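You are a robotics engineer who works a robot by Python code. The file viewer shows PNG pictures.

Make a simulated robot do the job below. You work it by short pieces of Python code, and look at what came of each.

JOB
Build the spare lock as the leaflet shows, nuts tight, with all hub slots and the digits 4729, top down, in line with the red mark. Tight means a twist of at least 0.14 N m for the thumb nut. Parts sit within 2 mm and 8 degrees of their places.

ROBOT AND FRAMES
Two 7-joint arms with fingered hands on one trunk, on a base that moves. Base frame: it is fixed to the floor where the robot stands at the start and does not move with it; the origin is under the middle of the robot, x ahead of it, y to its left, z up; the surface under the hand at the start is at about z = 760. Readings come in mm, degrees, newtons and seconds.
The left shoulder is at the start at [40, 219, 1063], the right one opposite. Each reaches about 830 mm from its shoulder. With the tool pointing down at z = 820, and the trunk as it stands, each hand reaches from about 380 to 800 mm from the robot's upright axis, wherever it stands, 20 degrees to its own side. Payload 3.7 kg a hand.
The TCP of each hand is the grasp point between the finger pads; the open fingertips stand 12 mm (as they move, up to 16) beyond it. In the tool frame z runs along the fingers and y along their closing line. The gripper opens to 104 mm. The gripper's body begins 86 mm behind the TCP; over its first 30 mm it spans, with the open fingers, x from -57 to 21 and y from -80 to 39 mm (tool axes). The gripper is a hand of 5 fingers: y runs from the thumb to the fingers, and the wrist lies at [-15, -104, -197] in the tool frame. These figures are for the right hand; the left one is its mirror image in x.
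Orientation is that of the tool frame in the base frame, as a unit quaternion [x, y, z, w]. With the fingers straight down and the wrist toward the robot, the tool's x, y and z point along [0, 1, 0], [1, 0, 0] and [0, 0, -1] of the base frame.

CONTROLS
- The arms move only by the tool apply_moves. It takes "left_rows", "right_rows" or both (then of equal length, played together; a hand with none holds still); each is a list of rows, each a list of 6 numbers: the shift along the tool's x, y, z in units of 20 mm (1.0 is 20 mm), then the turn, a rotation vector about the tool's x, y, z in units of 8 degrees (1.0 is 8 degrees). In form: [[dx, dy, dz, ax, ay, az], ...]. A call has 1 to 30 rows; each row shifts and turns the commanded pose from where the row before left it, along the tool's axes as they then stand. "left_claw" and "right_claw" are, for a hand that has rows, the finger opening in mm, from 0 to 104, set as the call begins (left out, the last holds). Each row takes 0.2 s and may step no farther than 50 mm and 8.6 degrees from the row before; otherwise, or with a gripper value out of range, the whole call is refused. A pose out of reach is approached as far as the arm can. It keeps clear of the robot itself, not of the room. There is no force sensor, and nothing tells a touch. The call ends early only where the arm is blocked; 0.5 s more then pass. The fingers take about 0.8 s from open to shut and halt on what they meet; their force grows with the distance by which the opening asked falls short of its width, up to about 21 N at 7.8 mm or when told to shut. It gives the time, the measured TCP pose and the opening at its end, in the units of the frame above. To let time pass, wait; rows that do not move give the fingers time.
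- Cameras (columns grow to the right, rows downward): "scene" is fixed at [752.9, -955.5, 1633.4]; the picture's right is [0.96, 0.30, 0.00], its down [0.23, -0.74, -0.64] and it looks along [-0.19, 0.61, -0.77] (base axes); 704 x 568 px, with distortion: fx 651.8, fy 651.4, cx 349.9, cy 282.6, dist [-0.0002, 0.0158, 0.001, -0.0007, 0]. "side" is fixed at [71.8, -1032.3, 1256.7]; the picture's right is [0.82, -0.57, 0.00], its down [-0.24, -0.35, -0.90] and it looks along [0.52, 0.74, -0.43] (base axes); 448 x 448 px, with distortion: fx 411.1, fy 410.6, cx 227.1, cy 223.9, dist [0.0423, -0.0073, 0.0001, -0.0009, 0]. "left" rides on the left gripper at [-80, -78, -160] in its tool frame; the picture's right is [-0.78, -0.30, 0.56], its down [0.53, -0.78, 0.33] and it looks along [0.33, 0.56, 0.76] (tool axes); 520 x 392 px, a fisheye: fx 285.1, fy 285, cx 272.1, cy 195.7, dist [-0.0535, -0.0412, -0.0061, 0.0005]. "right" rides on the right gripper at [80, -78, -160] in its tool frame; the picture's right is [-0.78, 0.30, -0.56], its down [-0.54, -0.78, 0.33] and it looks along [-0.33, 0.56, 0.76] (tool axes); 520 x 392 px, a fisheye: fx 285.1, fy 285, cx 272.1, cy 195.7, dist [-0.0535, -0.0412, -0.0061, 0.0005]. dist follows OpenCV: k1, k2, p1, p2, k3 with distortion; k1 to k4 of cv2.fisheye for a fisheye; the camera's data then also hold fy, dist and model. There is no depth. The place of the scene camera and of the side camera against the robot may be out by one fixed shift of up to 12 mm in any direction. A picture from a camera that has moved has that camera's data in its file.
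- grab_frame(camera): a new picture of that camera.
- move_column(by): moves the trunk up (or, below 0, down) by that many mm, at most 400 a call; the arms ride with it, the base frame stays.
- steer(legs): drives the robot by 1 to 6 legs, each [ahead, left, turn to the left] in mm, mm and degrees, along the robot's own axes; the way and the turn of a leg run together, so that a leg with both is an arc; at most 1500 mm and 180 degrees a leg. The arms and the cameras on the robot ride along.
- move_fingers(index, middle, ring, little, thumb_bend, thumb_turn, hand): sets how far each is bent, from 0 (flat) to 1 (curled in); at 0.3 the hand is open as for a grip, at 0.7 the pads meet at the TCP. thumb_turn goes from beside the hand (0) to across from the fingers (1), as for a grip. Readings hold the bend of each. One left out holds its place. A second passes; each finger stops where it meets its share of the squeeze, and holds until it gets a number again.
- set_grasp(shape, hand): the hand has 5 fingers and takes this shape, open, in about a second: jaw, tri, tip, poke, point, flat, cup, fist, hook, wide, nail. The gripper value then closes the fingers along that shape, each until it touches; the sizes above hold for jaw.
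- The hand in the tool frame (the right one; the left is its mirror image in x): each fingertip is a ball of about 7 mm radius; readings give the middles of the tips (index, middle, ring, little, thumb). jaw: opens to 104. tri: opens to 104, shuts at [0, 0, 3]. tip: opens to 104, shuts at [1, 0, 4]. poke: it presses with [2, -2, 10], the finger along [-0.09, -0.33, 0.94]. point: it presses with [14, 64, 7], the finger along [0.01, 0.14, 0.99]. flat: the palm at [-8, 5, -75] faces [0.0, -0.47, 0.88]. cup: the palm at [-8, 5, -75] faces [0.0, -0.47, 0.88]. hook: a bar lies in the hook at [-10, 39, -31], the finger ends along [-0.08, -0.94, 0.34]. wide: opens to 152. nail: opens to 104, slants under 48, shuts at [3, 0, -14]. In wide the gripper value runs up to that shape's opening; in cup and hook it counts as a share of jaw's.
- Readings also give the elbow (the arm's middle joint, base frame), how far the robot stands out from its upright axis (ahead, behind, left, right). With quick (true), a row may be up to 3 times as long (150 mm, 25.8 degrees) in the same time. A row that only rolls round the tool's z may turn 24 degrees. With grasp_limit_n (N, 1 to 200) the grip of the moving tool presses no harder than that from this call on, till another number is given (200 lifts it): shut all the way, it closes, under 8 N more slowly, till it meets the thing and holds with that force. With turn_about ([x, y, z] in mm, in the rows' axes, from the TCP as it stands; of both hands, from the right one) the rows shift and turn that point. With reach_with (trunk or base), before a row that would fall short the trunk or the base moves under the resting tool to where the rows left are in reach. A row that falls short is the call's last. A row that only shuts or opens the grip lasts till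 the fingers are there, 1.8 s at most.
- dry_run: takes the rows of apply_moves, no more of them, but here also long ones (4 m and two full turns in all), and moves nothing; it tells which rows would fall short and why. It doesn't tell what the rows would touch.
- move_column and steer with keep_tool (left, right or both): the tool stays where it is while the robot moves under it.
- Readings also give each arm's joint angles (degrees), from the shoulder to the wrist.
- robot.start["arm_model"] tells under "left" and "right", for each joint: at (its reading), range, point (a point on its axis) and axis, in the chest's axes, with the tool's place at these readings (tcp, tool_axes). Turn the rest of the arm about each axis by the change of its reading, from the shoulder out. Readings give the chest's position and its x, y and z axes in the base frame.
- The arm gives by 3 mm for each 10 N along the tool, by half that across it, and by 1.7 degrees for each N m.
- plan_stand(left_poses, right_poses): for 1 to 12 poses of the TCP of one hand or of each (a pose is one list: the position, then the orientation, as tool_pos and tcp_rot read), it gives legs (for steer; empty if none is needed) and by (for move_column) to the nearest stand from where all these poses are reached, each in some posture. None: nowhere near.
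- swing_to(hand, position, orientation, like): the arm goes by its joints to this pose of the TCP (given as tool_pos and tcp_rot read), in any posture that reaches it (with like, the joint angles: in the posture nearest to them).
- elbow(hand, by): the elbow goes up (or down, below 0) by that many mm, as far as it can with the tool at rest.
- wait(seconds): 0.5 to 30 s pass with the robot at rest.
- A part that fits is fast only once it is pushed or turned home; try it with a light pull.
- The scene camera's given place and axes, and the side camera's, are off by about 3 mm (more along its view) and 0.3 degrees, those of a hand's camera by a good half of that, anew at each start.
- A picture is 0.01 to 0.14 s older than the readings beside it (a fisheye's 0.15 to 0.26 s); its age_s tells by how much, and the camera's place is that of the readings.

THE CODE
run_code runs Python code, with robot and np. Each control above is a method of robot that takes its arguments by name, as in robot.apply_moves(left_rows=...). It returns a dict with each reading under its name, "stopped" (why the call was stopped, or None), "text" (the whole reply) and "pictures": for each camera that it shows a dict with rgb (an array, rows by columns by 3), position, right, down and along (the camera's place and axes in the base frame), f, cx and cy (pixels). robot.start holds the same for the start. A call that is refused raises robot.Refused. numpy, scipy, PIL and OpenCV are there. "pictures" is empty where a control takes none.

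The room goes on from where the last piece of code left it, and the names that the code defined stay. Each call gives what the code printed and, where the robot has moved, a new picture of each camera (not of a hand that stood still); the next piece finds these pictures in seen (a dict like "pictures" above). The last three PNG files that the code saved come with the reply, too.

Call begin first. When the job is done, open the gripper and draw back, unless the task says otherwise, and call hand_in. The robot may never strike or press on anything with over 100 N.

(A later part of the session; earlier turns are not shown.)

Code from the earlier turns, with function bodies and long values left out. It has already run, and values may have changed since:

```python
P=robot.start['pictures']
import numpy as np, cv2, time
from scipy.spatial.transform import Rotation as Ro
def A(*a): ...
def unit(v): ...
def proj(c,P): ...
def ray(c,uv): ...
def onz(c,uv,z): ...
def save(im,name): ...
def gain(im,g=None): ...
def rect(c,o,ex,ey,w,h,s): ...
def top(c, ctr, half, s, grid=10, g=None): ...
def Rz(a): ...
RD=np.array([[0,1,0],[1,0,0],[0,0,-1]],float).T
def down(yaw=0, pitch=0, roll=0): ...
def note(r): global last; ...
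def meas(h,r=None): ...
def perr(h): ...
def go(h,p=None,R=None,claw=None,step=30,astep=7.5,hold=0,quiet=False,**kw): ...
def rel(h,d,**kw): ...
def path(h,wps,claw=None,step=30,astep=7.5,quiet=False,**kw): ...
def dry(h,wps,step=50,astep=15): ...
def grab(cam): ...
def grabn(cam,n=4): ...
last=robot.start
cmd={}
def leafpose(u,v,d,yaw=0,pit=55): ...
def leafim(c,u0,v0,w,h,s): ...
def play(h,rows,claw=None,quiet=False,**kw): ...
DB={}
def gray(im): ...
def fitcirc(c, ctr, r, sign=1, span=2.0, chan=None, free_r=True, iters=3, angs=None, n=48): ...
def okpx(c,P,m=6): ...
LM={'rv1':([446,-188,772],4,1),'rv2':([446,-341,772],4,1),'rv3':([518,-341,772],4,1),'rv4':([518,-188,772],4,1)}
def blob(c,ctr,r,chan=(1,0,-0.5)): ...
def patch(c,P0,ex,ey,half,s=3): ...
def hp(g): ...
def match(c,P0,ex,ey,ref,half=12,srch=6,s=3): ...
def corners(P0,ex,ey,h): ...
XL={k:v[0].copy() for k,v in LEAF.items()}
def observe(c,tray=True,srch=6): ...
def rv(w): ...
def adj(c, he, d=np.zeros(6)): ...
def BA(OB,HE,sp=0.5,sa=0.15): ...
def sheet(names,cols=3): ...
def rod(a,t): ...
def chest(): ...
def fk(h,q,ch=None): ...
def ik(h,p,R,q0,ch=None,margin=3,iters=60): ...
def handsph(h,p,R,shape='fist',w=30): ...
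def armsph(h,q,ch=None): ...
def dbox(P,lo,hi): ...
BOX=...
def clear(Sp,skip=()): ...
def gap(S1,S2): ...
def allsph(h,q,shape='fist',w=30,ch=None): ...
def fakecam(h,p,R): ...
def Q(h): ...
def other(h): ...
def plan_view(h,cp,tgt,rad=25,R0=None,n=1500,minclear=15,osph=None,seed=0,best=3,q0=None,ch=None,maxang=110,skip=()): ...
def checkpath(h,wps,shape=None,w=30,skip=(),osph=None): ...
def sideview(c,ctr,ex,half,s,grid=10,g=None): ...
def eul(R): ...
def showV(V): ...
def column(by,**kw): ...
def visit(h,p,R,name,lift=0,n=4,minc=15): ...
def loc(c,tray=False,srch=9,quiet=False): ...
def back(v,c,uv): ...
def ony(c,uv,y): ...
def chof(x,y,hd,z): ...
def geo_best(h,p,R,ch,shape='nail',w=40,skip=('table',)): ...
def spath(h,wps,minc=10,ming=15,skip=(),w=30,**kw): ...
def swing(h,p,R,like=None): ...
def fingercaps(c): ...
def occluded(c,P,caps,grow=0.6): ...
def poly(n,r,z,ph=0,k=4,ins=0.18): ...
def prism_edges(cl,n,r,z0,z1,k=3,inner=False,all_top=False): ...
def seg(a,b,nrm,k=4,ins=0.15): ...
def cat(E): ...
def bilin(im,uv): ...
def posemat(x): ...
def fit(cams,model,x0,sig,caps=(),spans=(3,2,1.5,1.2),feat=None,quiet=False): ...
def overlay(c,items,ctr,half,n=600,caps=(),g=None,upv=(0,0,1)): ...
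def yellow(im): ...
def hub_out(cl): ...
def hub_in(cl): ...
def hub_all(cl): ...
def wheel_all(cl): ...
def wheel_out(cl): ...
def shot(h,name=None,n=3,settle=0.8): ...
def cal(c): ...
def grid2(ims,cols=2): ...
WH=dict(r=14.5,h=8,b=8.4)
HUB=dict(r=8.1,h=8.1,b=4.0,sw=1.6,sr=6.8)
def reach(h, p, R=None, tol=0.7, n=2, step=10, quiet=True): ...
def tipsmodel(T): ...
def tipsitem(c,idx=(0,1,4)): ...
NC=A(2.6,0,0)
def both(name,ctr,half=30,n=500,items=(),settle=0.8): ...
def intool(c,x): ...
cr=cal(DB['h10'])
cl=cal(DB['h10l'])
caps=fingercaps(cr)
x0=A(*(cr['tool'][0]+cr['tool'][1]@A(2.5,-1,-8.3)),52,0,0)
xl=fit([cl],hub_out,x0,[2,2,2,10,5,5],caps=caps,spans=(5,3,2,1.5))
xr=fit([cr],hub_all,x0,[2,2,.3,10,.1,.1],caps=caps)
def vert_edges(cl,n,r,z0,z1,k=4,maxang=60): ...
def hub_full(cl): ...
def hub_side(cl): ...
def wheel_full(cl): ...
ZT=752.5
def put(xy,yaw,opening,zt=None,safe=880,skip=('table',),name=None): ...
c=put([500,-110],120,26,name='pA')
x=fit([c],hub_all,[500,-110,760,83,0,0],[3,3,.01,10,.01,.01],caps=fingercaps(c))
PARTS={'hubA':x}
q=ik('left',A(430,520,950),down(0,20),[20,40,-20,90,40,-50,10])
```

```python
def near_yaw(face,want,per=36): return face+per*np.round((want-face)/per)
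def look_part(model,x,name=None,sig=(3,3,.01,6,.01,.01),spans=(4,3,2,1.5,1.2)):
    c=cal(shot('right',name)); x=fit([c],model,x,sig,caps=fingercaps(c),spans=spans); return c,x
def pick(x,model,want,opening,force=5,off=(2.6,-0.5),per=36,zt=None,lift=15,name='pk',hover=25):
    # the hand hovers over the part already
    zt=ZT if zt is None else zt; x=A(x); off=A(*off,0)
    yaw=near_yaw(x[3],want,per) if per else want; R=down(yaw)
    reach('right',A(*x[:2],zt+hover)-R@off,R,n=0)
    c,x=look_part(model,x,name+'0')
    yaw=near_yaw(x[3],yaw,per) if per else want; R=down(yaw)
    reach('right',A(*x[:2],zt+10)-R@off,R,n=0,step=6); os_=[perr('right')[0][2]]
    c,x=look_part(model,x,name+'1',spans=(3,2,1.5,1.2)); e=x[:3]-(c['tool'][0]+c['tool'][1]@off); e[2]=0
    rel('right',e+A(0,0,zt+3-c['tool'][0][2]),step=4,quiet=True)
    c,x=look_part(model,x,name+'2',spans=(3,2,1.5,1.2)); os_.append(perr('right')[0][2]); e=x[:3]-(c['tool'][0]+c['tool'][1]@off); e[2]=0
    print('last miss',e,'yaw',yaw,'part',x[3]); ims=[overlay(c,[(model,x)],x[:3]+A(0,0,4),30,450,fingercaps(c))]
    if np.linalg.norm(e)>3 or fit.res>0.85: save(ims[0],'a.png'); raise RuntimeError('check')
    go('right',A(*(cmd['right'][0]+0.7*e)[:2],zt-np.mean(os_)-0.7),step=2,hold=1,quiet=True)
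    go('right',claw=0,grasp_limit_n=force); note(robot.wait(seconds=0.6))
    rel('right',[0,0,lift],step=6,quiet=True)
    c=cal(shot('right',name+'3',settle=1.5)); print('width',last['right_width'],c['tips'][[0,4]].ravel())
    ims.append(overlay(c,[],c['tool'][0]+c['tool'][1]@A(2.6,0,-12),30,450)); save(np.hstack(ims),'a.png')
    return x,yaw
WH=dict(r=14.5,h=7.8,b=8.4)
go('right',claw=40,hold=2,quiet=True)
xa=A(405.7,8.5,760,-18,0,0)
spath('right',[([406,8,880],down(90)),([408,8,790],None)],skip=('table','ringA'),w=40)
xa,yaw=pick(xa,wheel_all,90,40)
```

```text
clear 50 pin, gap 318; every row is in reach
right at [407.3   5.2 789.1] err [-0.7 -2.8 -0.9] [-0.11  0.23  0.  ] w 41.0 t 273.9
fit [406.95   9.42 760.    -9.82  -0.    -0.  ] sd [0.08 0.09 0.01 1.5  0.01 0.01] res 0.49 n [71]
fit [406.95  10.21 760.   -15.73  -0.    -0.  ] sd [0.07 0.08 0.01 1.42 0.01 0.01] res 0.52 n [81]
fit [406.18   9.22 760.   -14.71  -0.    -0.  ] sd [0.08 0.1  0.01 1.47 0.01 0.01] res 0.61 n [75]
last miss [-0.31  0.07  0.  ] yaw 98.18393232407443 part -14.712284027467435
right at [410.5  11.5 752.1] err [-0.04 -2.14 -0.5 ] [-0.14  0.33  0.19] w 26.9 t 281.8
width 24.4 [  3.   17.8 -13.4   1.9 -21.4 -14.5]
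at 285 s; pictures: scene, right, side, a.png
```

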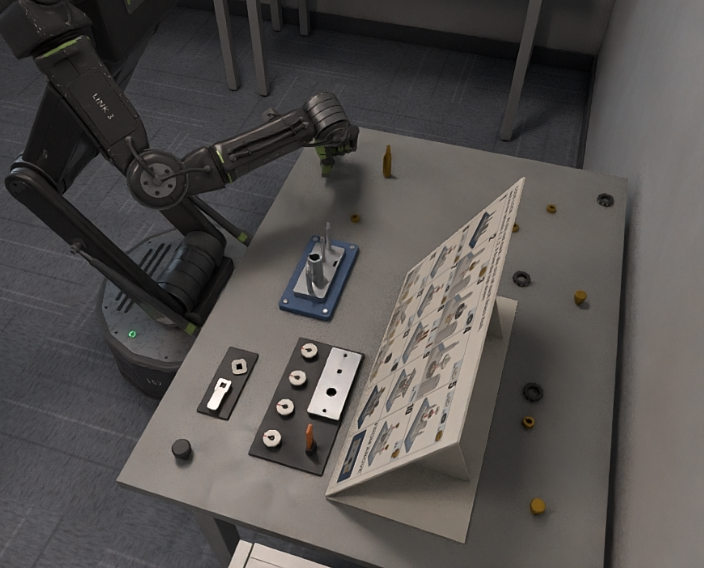

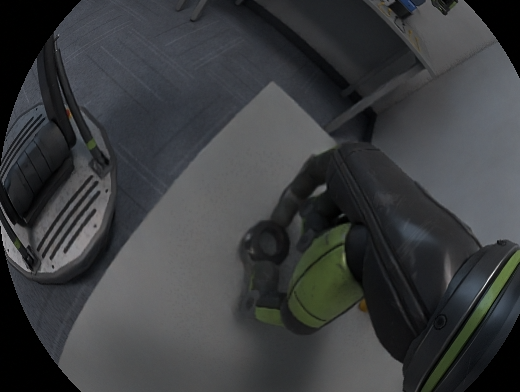

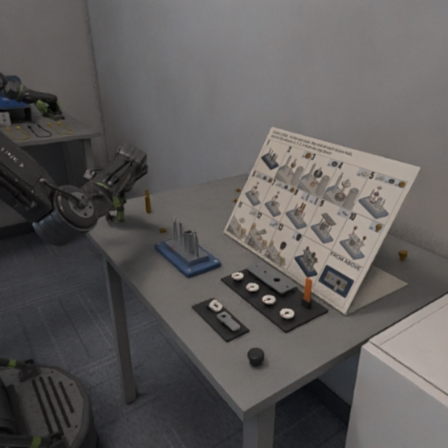

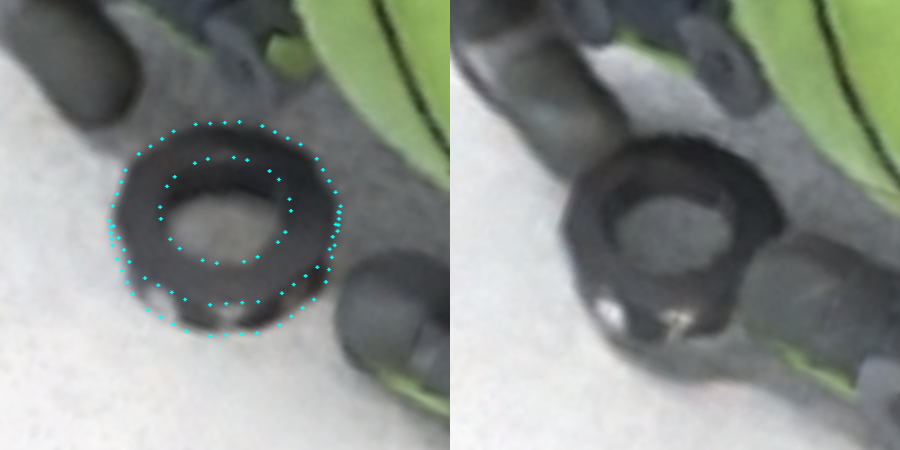

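```python
del BOX['ringA']
def setbox(n,x,r,h): BOX[n]=([x[0]-r,x[1]-r,760],[x[0]+r,x[1]+r,760+h])
setbox('hubA',PARTS['hubA'],8,8)
c=put([415,-80],-28,40,name='pB')
x=fit([c],wheel_all,[415,-80,760,-144,0,0],[3,3,.01,6,.01,.01],caps=fingercaps(c))
save(overlay(c,[(wheel_all,x)],x[:3],25,500),'a.png')
PARTS['whA']=x; setbox('whA',x,14,8)
rel('right',[0,0,120],quiet=True)
for nm,p in (('hubC',[797,-49]),('hubB',[854,25]),('ringB',[952,79]),('ringC',[823,-169]),('nut1',[925,-190])):
  for st in ((200,0,0),(300,-200,20),(400,-270,20),(400,-270,45),(150,150,0)):
    s=''
    for yaw in (-30,0,20,40,60,80,100,120):
        o=geo_best('right',A(*p,752),down(yaw),chof(*st,1230))
        if o and o[0][0]>12: s+=' %d:%.0f(%s,%d)'%(yaw,*o[0],o[1])
    print(nm,st,s)
```

```text
clear 41 hubA, gap 281; every row is in reach
right at [411.2 -84.7 777.7] err [-2.58 -2.4   0.2 ] [-0.35 -0.08  0.01] w 24.4 t 290.8
right at [414.4 -83.9 752.2] err [-1.04 -2.15  0.51] [-0.29 -0.18  0.01] w 24.8 t 294.8
fit [ 415.23  -79.37  760.   -142.41    0.      0.  ] sd [0.07 0.08 0.01 1.46 0.01 0.01] res 0.54 n [74]
hubC (200, 0, 0)  -30:100(strut,-120) 0:98(leaf,-120) 20:62(leaf,-120) 40:31(leaf,-120) 60:13(leaf,-120)
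hubC (300, -200, 20)  -30:100(strut,-120) 0:98(leaf,-120) 20:62(leaf,-120) 40:31(leaf,-120) 60:13(leaf,-105)
hubC (400, -270, 20)  -30:100(strut,-120) 0:98(leaf,-90) 20:62(leaf,-105) 40:31(leaf,-105) 60:13(leaf,-60)
hubC (400, -270, 45)  -30:100(strut,-105) 0:98(leaf,-90) 20:62(leaf,-105) 40:31(leaf,-105) 60:13(leaf,-90) 80:16(leaf,-45) 100:25(leaf,-45) 120:26(leaf,-90)
hubC (150, 150, 0)  -30:100(strut,-120) 0:98(leaf,-120) 20:62(leaf,-120)
hubB (200, 0, 0) 
hubB (300, -200, 20)  0:98(wall,-120) 20:98(wall,-120) 40:87(leaf,-75) 60:60(leaf,-75)
hubB (400, -270, 20)  0:98(wall,-75) 20:96(leaf,-60) 40:74(leaf,-60) 60:50(leaf,-60) 80:26(leaf,-60)
hubB (400, -270, 45)  -30:102(wall,-120) 0:98(wall,-120) 20:98(wall,-105) 40:91(wall,-75) 60:81(leaf,-60) 80:72(leaf,-60) 100:66(wall,-60) 120:34(wall,-105)
hubB (150, 150, 0) 
ringB (200, 0, 0) 
ringB (300, -200, 20) 
ringB (400, -270, 20) 
ringB (400, -270, 45) 
ringB (150, 150, 0) 
ringC (200, 0, 0) 
ringC (300, -200, 20) 
ringC (400, -270, 20) 
ringC (400, -270, 45) 
ringC (150, 150, 0) 
nut1 (200, 0, 0) 
nut1 (300, -200, 20) 
nut1 (400, -270, 20)  60:15(strut,0) 80:18(wall,-30)
nut1 (400, -270, 45)  -30:23(leaf,-45) 20:13(leaf,45) 40:20(wall,0) 60:15(strut,-30) 80:18(wall,-45)
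nut1 (150, 150, 0)
at 300 s; pictures: scene, right, side, a.png
```

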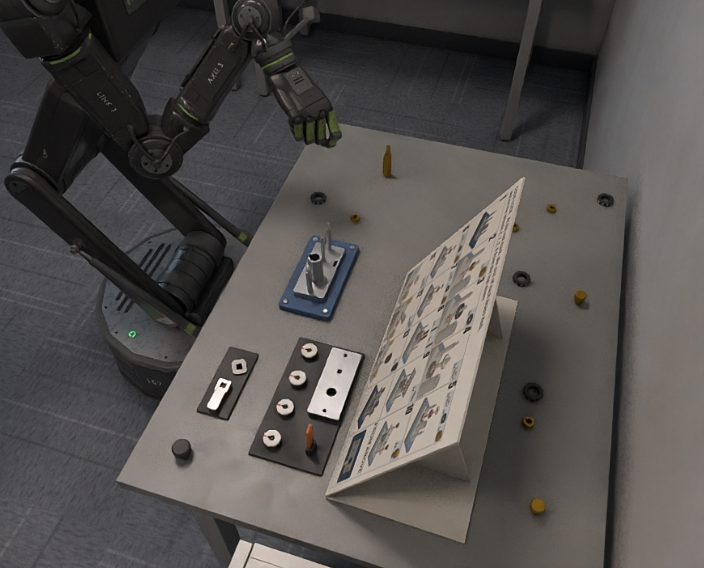

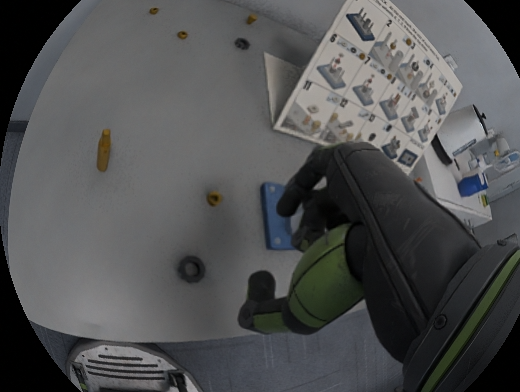

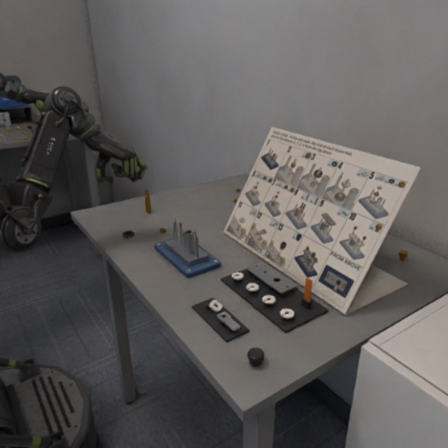

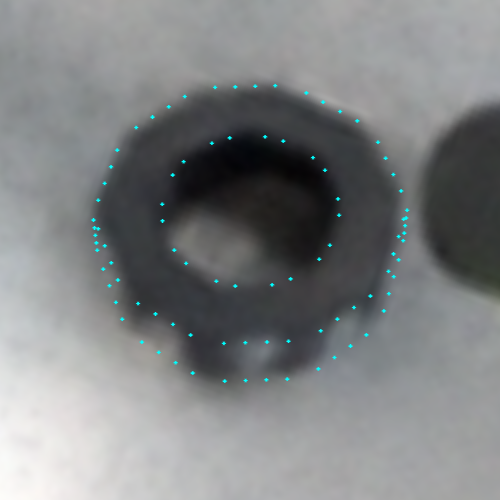

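```python
c=cal(shot('right','room0')); cL=cal(DB['h0l']); cN=cal(DB['h0']); Sd=grab('side'); Sn=grab('scene')
def onx(c,uv,x):
    r=ray(c,A(uv)); return c['position']+r*(x-c['position'][0])/r[0]
print('corner top',onz(cL,A(471,240),760),'edge bottom',onx(cL,(466,290),337))
save(np.hstack([top(cN,[0,0,220],450,0.8,grid=100,g=2.5),top(c,[0,0,220],450,0.8,grid=100,g=2.5)]),'a.png')
def planeview(c,x,y0,y1,z0,z1,s,g=2.5):
    im=gain(rect(c,[x,y1,z1],[0,-1,0],[0,0,-1],y1-y0,z1-z0,s),g).copy()
    for y in range(-800,300,50):
        for z in range(0,900,50): cv2.circle(im,(int((y1-y)*s),int((z1-z)*s)),2 if y%100==0 and z%100==0 else 1,(0,255,255),-1)
        if y%100==0: cv2.putText(im,str(y),(int((y1-y)*s),12),0,.4,(255,255,0))
    for z in range(0,900,100): cv2.putText(im,str(z),(0,int((z1-z)*s)),0,.4,(255,255,0))
    return im
save(planeview(Sd,375,-800,250,0,800,1.1),'b.png')
```

```text
corner top [337.76 163.63 760.  ] edge bottom [337.   163.16 740.83]
at 301 s; pictures: scene, side, a.png, b.png
```

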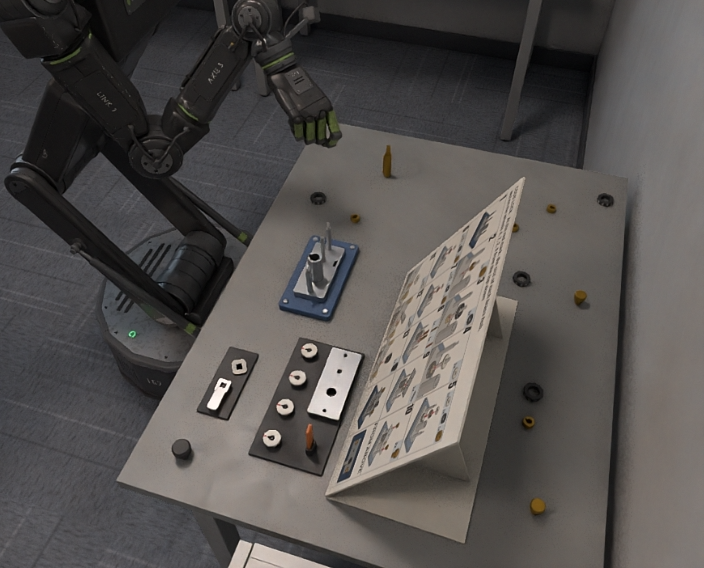

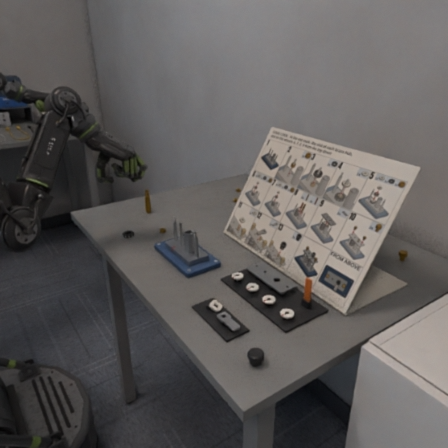

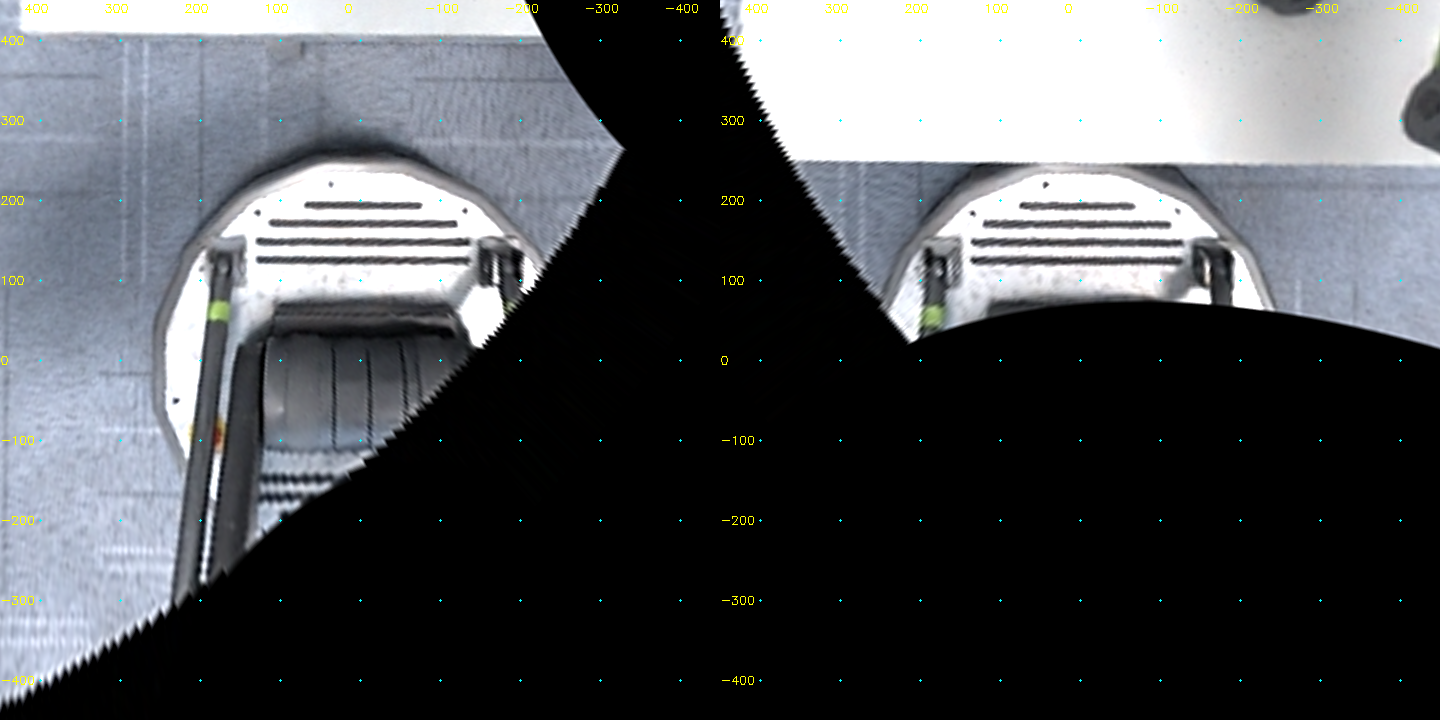

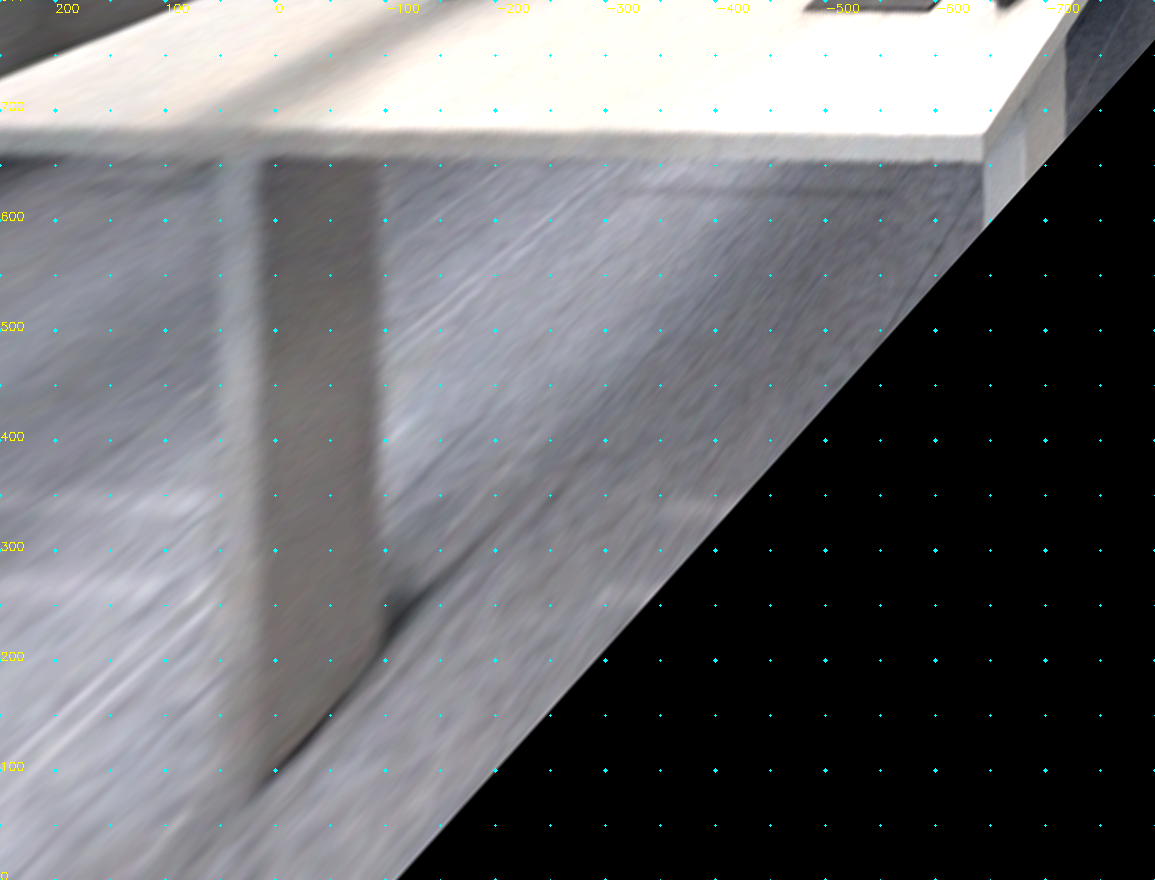

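```python
spath('right',[([420,-200,950],down(0)),([420,-330,1080],down(10))])
spath('left',[([400,330,1080],down(0))])
column(47)
note(robot.set_grasp(shape='nail',hand='left')); go('left',claw=26,hold=2,quiet=True)
print(Q('left'),Q('right'),last['left_elbow'],last['right_elbow'],last['stands out'])
def drive(legs,**kw):
    b0=A(last['robot x, y, heading']); r=note(robot.steer(legs=[[float(v) for v in l] for l in legs],**kw))
    odd=[l for l in r['text'].split('\n') if not any(l.startswith(s) for s in ('clock','left_','right_','trunk travel','robot x','stands out','chest ','left joints allow','right joints allow'))]
    if r['stopped'] or odd: print('!!',r['stopped'],odd)
    note(robot.wait(seconds=1.5)); b1=A(last['robot x, y, heading'])
    for h in cmd:
        p,R=meas(h); R0=cmd[h][1]
        dy=Ro.from_matrix(R@R0.T).as_rotvec(degrees=True)[2]
        cmd[h]=(p,Rz(dy)@R0)
    reach.off={}; print('robot',b1,'chest',last['chest position'])
drive([[0,-270,0]])
drive([[200,0,0]])
```

```text
clear 90 lock, gap 300; every row is in reach
!! ["right hand out of reach, approached as far as the arm can: row 5 (row 5: the arm would meet the robot's body; short by 4.0 mm and 1.0 degrees)"]
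STOPPED None
right at [ 419.6 -196.8  949. ] err [  -0.4  133.2 -131. ] [  0.07   0.09 -10.97]
Traceback (most recent call last):
  File "code47", line 2, in <module>
    spath('right',[([420,-200,950],down(0)),([420,-330,1080],down(10))])
    ~~~~~^^^^^^^^^^^^^^^^^^^^^^^^^^^^^^^^^^^^^^^^^^^^^^^^^^^^^^^^^^^^^^^
  File "code32", line 7, in spath
    return path(h,wps,**kw)
  File "code7", line 12, in play
    print('STOPPED',r['stopped']); print(h,'at',meas(h)[0],'err',*perr(h)); sync(h); raise RuntimeError('stopped')
                                                                                     ^^^^^^^^^^^^^^^^^^^^^^^^^^^^^
RuntimeError: stopped
at 303 s; pictures: scene, right, side
```

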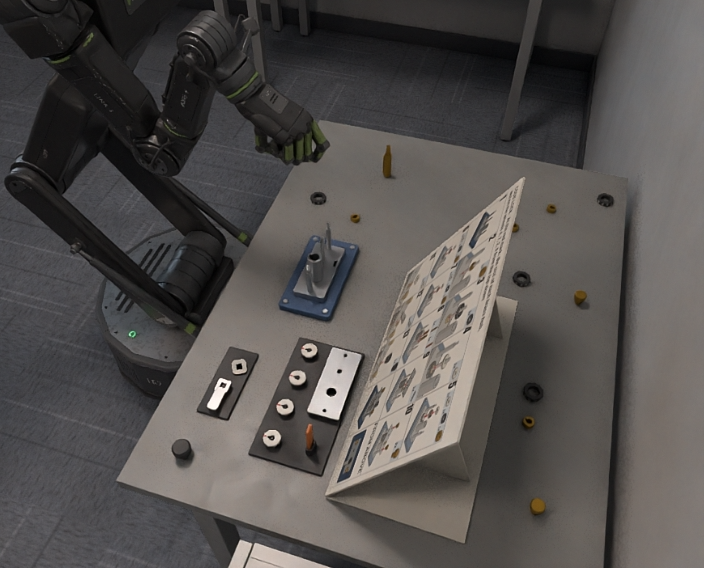

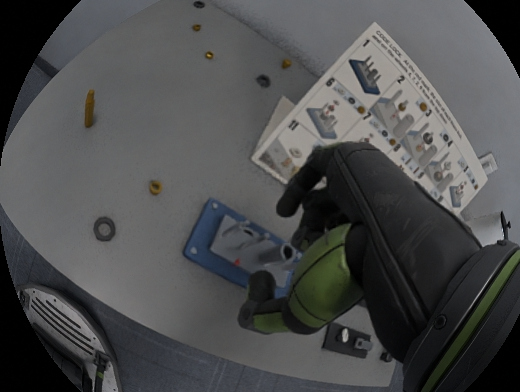

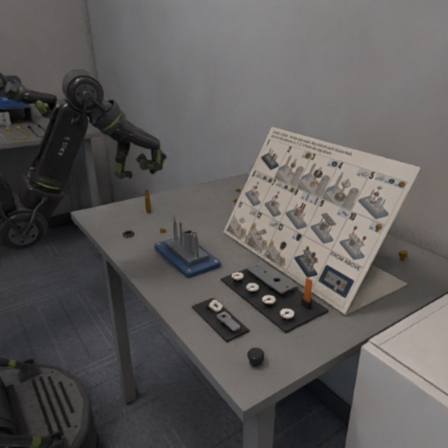

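```python
print(Q('right'),last['right_elbow'])
def elbow(h,by):
    r=note(robot.elbow(hand=h,by=by)); print(h,'elbow',r['stopped'],Q(h),last[h+'_elbow'],perr(h)[0])
elbow('right',200)
spath('right',[([430,-330,1080],down(20))]); print(Q('right'),last['right_elbow'])
spath('left',[([420,330,1080],down(-10))]); print(Q('left'),last['left_elbow'])
```

```text
[  19.5   -9.7    3.8  133.7   -9.4 -115.2   -9.7] [163.9, -165.6, 900.8]
right elbow None [  19.5   -9.5    3.5  133.8   -9.6 -115.2   -9.6] [164.7, -167.4, 901.6] [-0.5 -0.4  0. ]
Traceback (most recent call last):
  File "code48", line 6, in <module>
    spath('right',[([430,-330,1080],down(20))]); print(Q('right'),last['right_elbow'])
    ~~~~~^^^^^^^^^^^^^^^^^^^^^^^^^^^^^^^^^^^^^^
  File "code32", line 5, in spath
    if 'every row' not in t or cl_<minc or gp<ming: raise RuntimeError('path refused: '+t)
                                                    ^^^^^^^^^^^^^^^^^^^^^^^^^^^^^^^^^^^^^^
RuntimeError: path refused: clear 109 lock, gap 291; right hand would fall short: row 1, 2, 3, 4 (row 1: the arm would meet the robot's body; short by 47.0 mm and 5.0 degrees; another posture of the arm reaches the last pose; with reach_with the robot looks for a place from which the rows are in reach)
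at 303 s; pictures: scene, side
```

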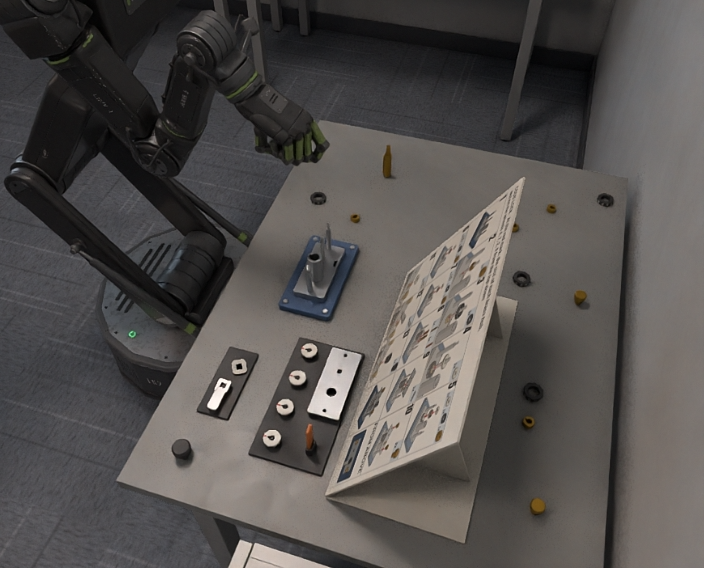

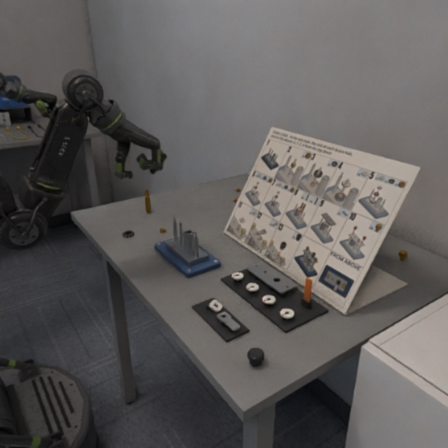

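```python
for wps in ([([480,-200,950],down(10,15))],[([480,-200,950],down(10,15)),([520,-150,950],down(70,10))],[([500,-400,950],down(30,15))]):
    print(checkpath('right',wps))
spath('right',[([480,-200,950],down(10,15)),([520,-150,950],down(70,10))]); print(Q('right'),last['right_elbow'])
elbow('right',200)
```

```text
clear 90 lock, gap 313; every row is in reach
clear 90 lock, gap 313; every row is in reach
clear 92 lock, gap 315; every row is in reach
clear 90 lock, gap 313; every row is in reach
right at [ 520.8 -152.2  949.6] err [ 0.8 -2.2 -0.4] [-0.18  0.16  0.01] w 41.4 t 306.6
[ 38.5  17.2  -5.8  91.2  62.7 -98.7 -45.3] [245.0, -311.9, 959.6]
right elbow None [ 83.9  51.9 -91.8  91.4 117.2 -45.1 -44.8] [248.6, -452.4, 1159.5] [ 0.8 -1.7 -0.7]
at 309 s; pictures: scene, right, side
```

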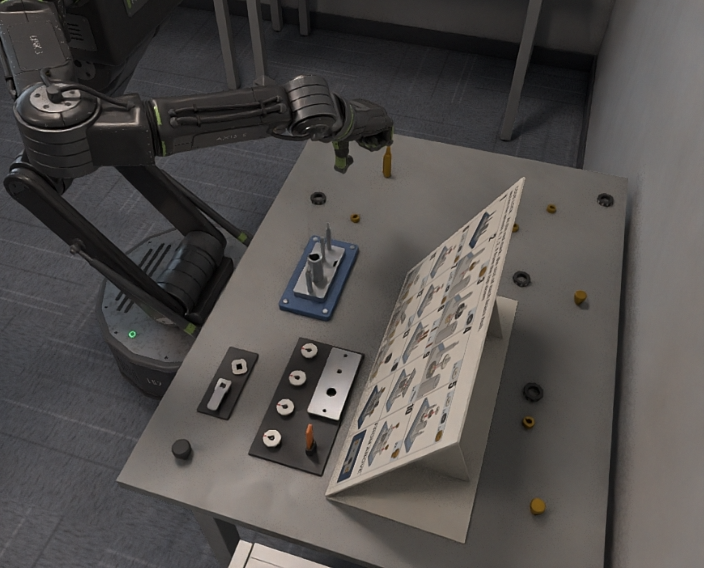

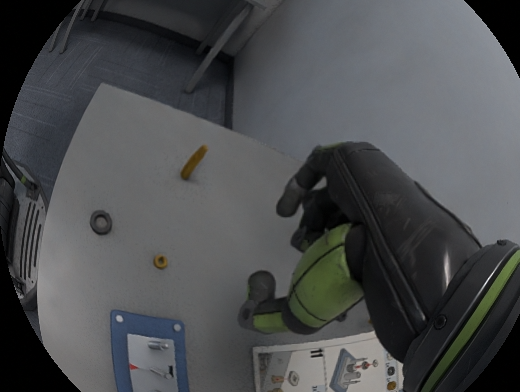

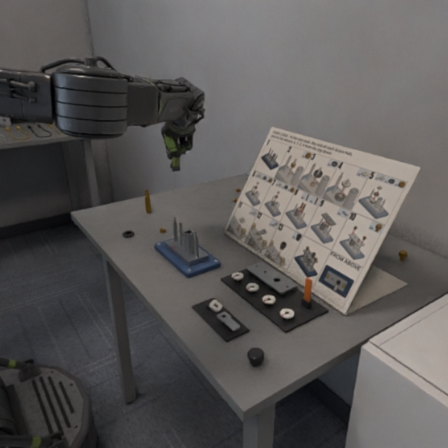

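```python
spath('right',[([450,-250,1080],down(80))]); print(Q('right'),last['right_elbow'])
spath('left',[([420,330,1080],down(-10))]); print(Q('left'),last['left_elbow'])
column(47)
note(robot.set_grasp(shape='nail',hand='left')); go('left',claw=26,hold=2,quiet=True)
print(Q('left'),Q('right'),last['left_elbow'],last['right_elbow'],last['stands out'])
def drive(legs,**kw):
    b0=A(last['robot x, y, heading']); r=note(robot.steer(legs=[[float(v) for v in l] for l in legs],**kw))
    odd=[l for l in r['text'].split('\n') if not any(l.startswith(s) for s in ('clock','left_','right_','trunk travel','robot x','stands out','chest ','left joints allow','right joints allow'))]
    if r['stopped'] or odd: print('!!',r['stopped'],odd)
    note(robot.wait(seconds=1.5)); b1=A(last['robot x, y, heading'])
    for h in cmd:
        p,R=meas(h); R0=cmd[h][1]
        dy=Ro.from_matrix(R@R0.T).as_rotvec(degrees=True)[2]
        cmd[h]=(p,Rz(dy)@R0)
    reach.off={}; print('robot',b1,'chest',last['chest position'])
drive([[0,-270,0]])
drive([[200,0,0]])
```

```text
clear 109 lock, gap 318; every row is in reach
right at [ 451.8 -250.6 1080.3] err [ 1.8 -0.6  0.3] [-0.23  0.02 -0.1 ] w 41.4 t 310.8
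[ 98.   63.9 -84.4  96.5 121.6 -76.6 -47. ] [196.1, -494.7, 1216.6]
clear 352 table, gap 318; every row is in reach
left at [ 422.   328.2 1080.3] err [ 2.  -1.8  0.3] [ 0.06 -0.25 -0.14] w 0.1 t 313.5
[-34.2  98.4  50.  122.9  85.3 -67.   32. ] [86.7, 532.1, 1227.8]
chest [1.9, 0.2, 1227.7] [-467.0, 4.0]
[-34.   98.4  50.1 122.9  85.4 -67.1  32. ] [102.7  63.7 -88.9  96.  123.8 -76.2 -47.4] [85.8, 529.5, 1271.8] [196.1, -494.1, 1263.3] [516.0, 293.0, 601.0, 560.0]
robot [  -3.8 -260.9    0. ] chest [2.9, -262.3, 1227.8]
robot [ 203.4 -262.2   -0.3] chest [203.5, -263.1, 1228.1]
at 327 s; pictures: scene, right, left, side
```

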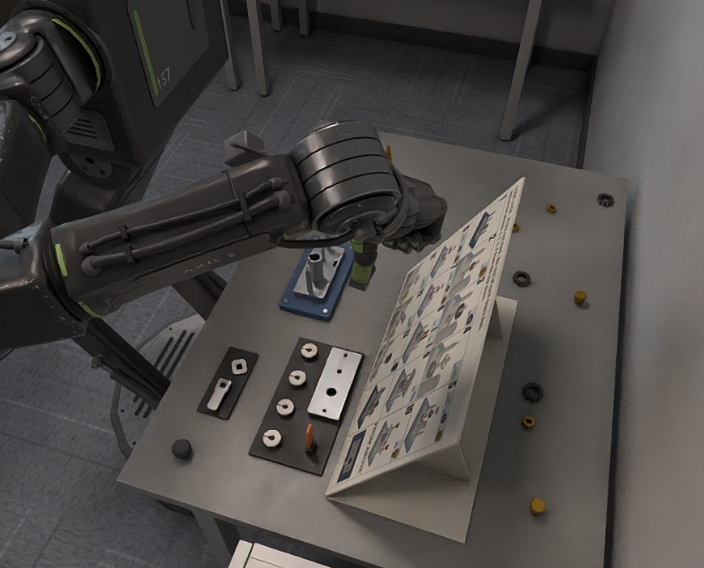

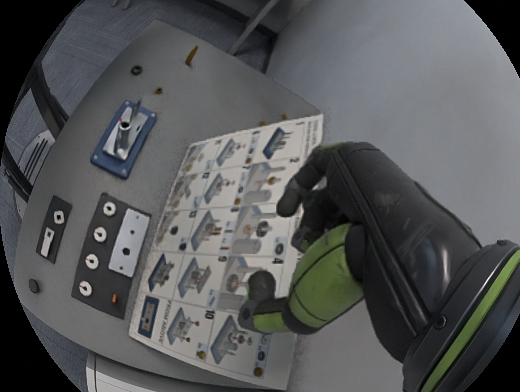

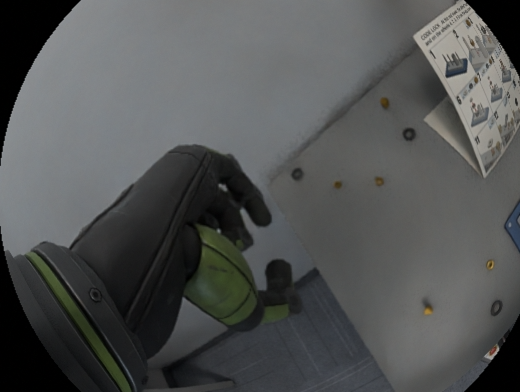

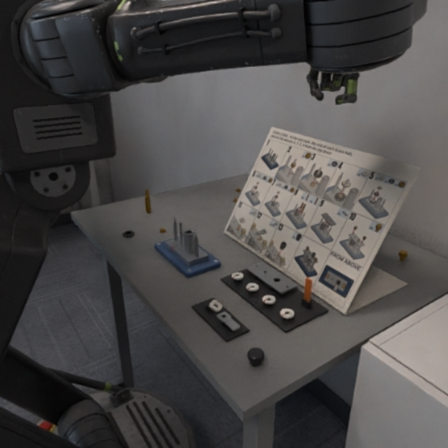

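```python
Sd=grab('side')
def trunkview(y):
    im=gain(rect(grab('side'),[-50,y,1200],[1,0,0],[0,0,-1],700,700,1.4),2.8).copy()
    for x in range(0,651,50):
        for z in range(500,1201,50): cv2.circle(im,(int((x+50)*1.4),int((1200-z)*1.4)),2 if x%100==0 and z%100==0 else 1,(0,255,255),-1)
        cv2.putText(im,str(x),(int((x+50)*1.4),12),0,.4,(255,255,0))
    for z in range(500,1201,50): cv2.putText(im,str(z),(0,int((1200-z)*1.4)),0,.4,(255,255,0))
    return im
save(trunkview(-360),'a.png')
c=loc(shot('right','room1')); cl=cal(shot('left','room1l'))
save(top(cl,[850,0,760],220,2.4,grid=20),'b.png')
print('far-left corner',onz(cl,A(269,181),760))
cc=cal(shot('left')); cP=cal(DB['h0l']); c00=dict(P['left'])
print('wall foot',onz(cl,A(316,270),0),onz(cl,A(200,340),0),onz(cN,A(318,203),0),onz(cP,A(380,275),0))
```

```text
loc: only 2
far-left corner [995.3  144.97 760.  ]
wall foot [1024.18  405.47    0.  ] [1091.18 1341.93    0.  ] [1093.32  813.23    0.  ] [1030.72  -24.57    0.  ]
at 329 s; pictures: scene, side, a.png, b.png
```

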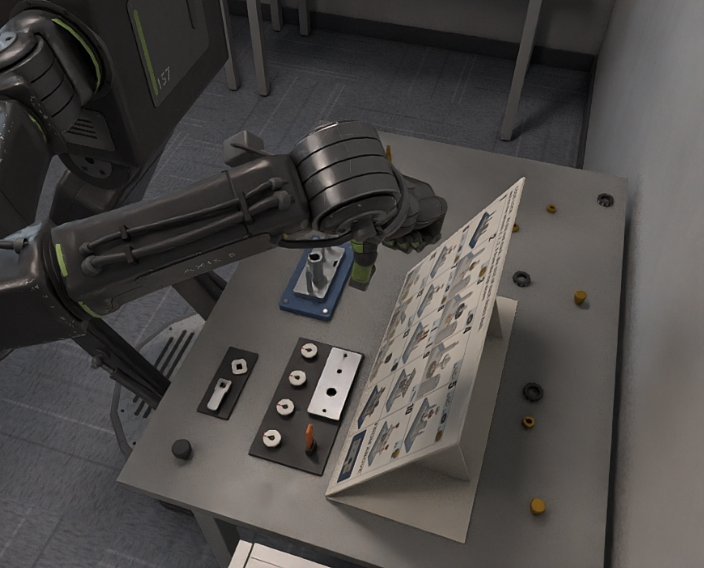

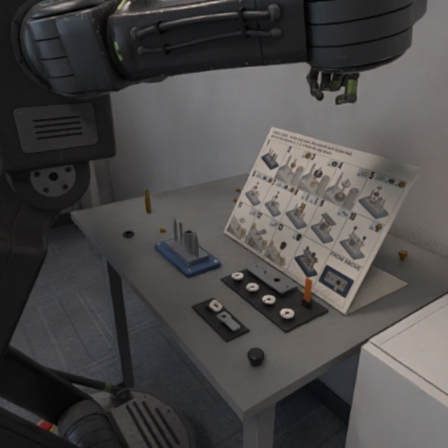

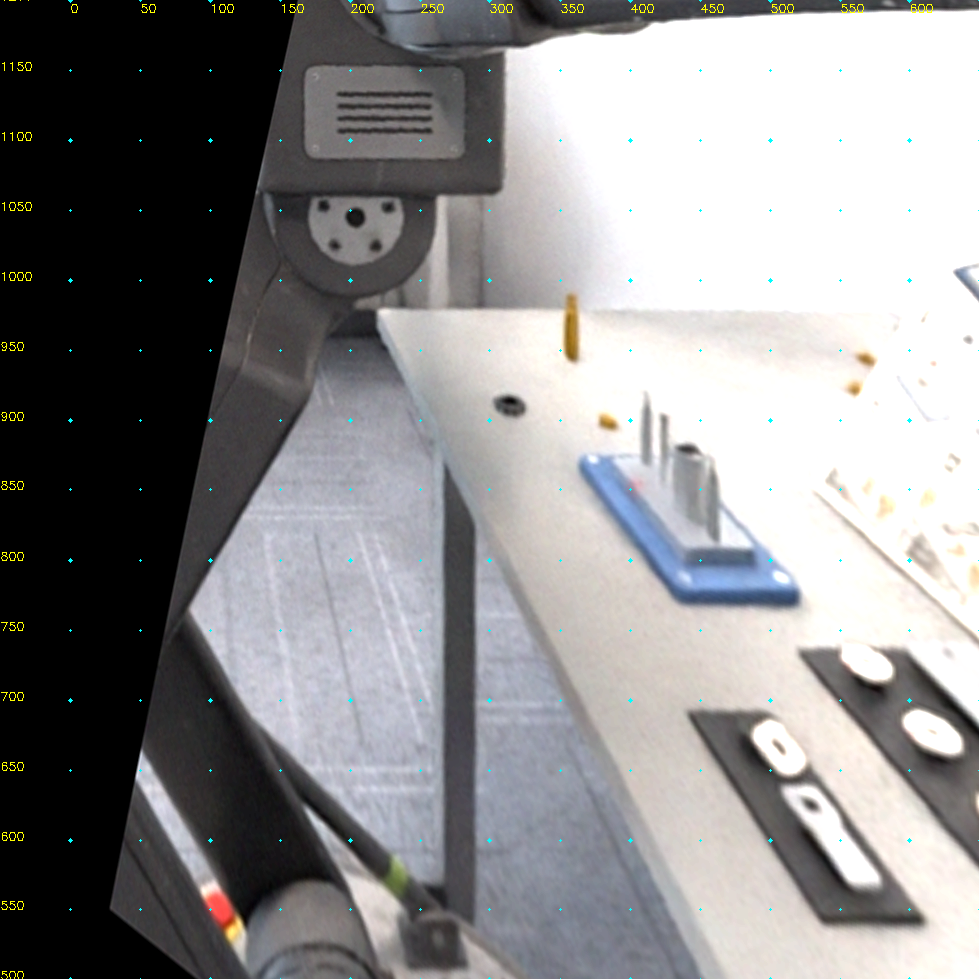

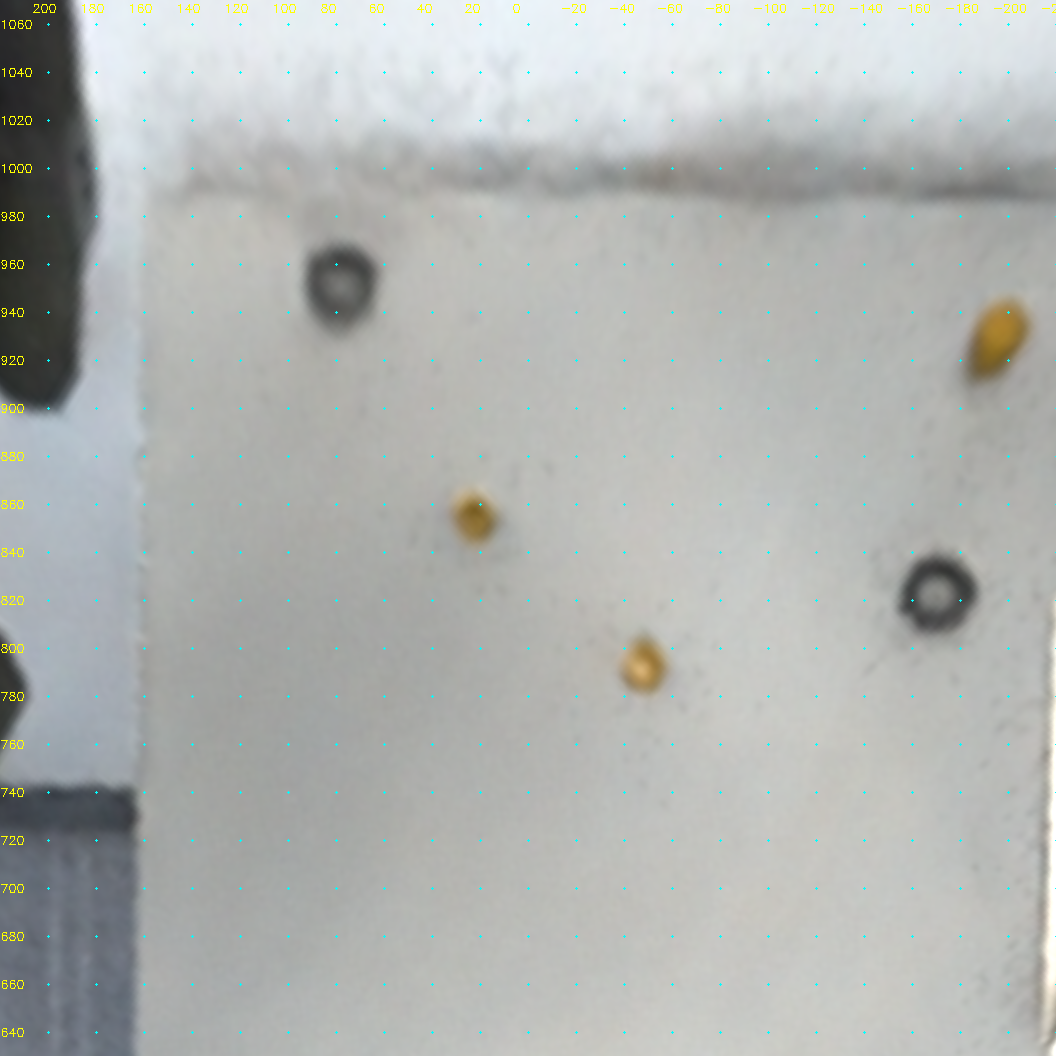

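```python
print(cl['position'])
for xx in (724,742):
    print(xx,onz(cl,proj(cl,A(xx,190,760)),0))
ims=[top(k,[1000,300,0],300,1.2,grid=50,g=3) for k in (cl,cP)]
save(np.hstack(ims),'a.png')
im=gain(c['rgb']).copy(); im=cv2.resize(im,None,fx=3,fy=3,interpolation=cv2.INTER_CUBIC)
for k in LM:
    u=proj(c,XL[k]); cv2.circle(im,(int(u[0]*3+1),int(u[1]*3+1)),2,(255,0,0),-1)
save(im[200:1000,100:900],'b.png')
```

```text
[ 533.56    0.89 1286.38]
724 [998.96 463.04   0.  ]
742 [1042.95  463.04    0.  ]
at 329 s; pictures: a.png, b.png
```

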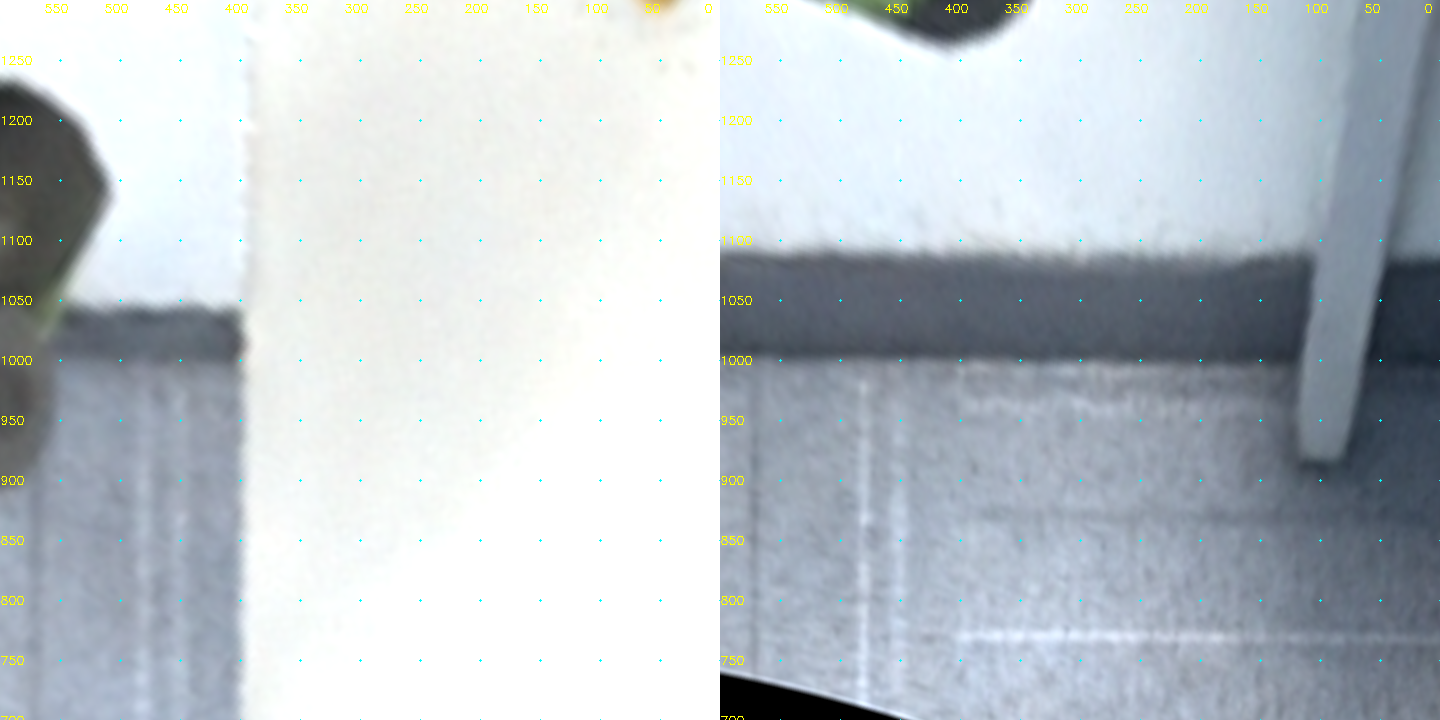

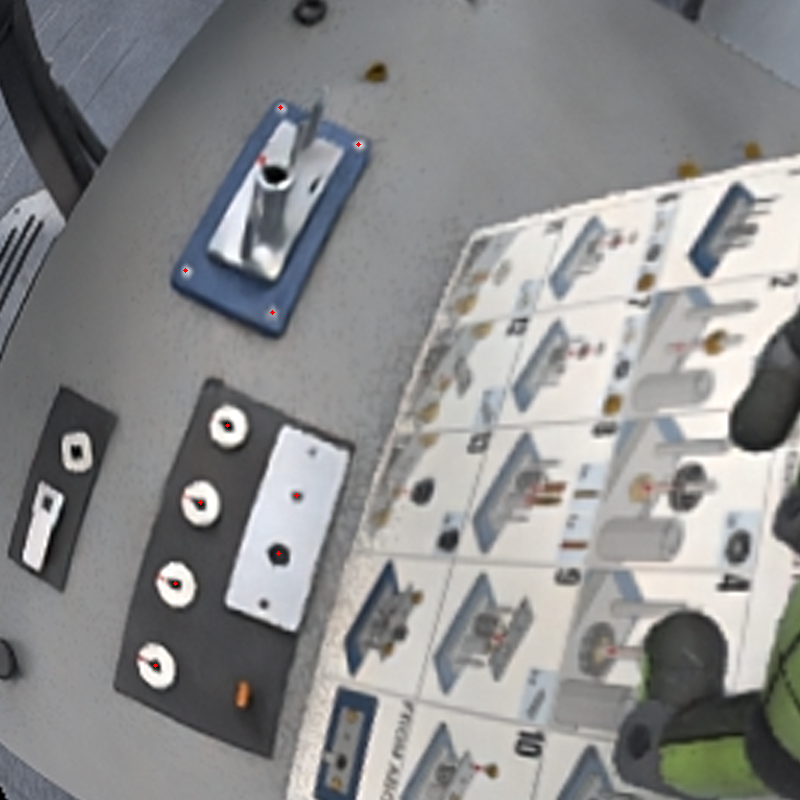

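```python
BOX['wall']=([1011,-3000,0],[1100,3000,3000])
print(meas('right')[0],meas('left')[0])
drive([[140,-5,0]])
b=last['robot x, y, heading']; drive([[412-b[0],0,0]])
save(trunkview(-360),'a.png'); print(meas('right')[0],meas('left')[0])
c=cal(shot('right','room2'))
save(top(c,[840,-480,760],200,2.6,grid=20),'b.png')
```

```text
[ 650.4 -514.7 1127.7] [ 623.4   64.3 1126.7]
robot [ 341.8 -268.3   -0.4] chest [341.4, -268.0, 1228.9]
robot [ 409.7 -267.8   -0.3] chest [411.6, -269.6, 1228.6]
[ 858.3 -521.2 1126.6] [ 832.8   57.1 1127.9]
at 337 s; pictures: scene, right, left, side, a.png, b.png
```

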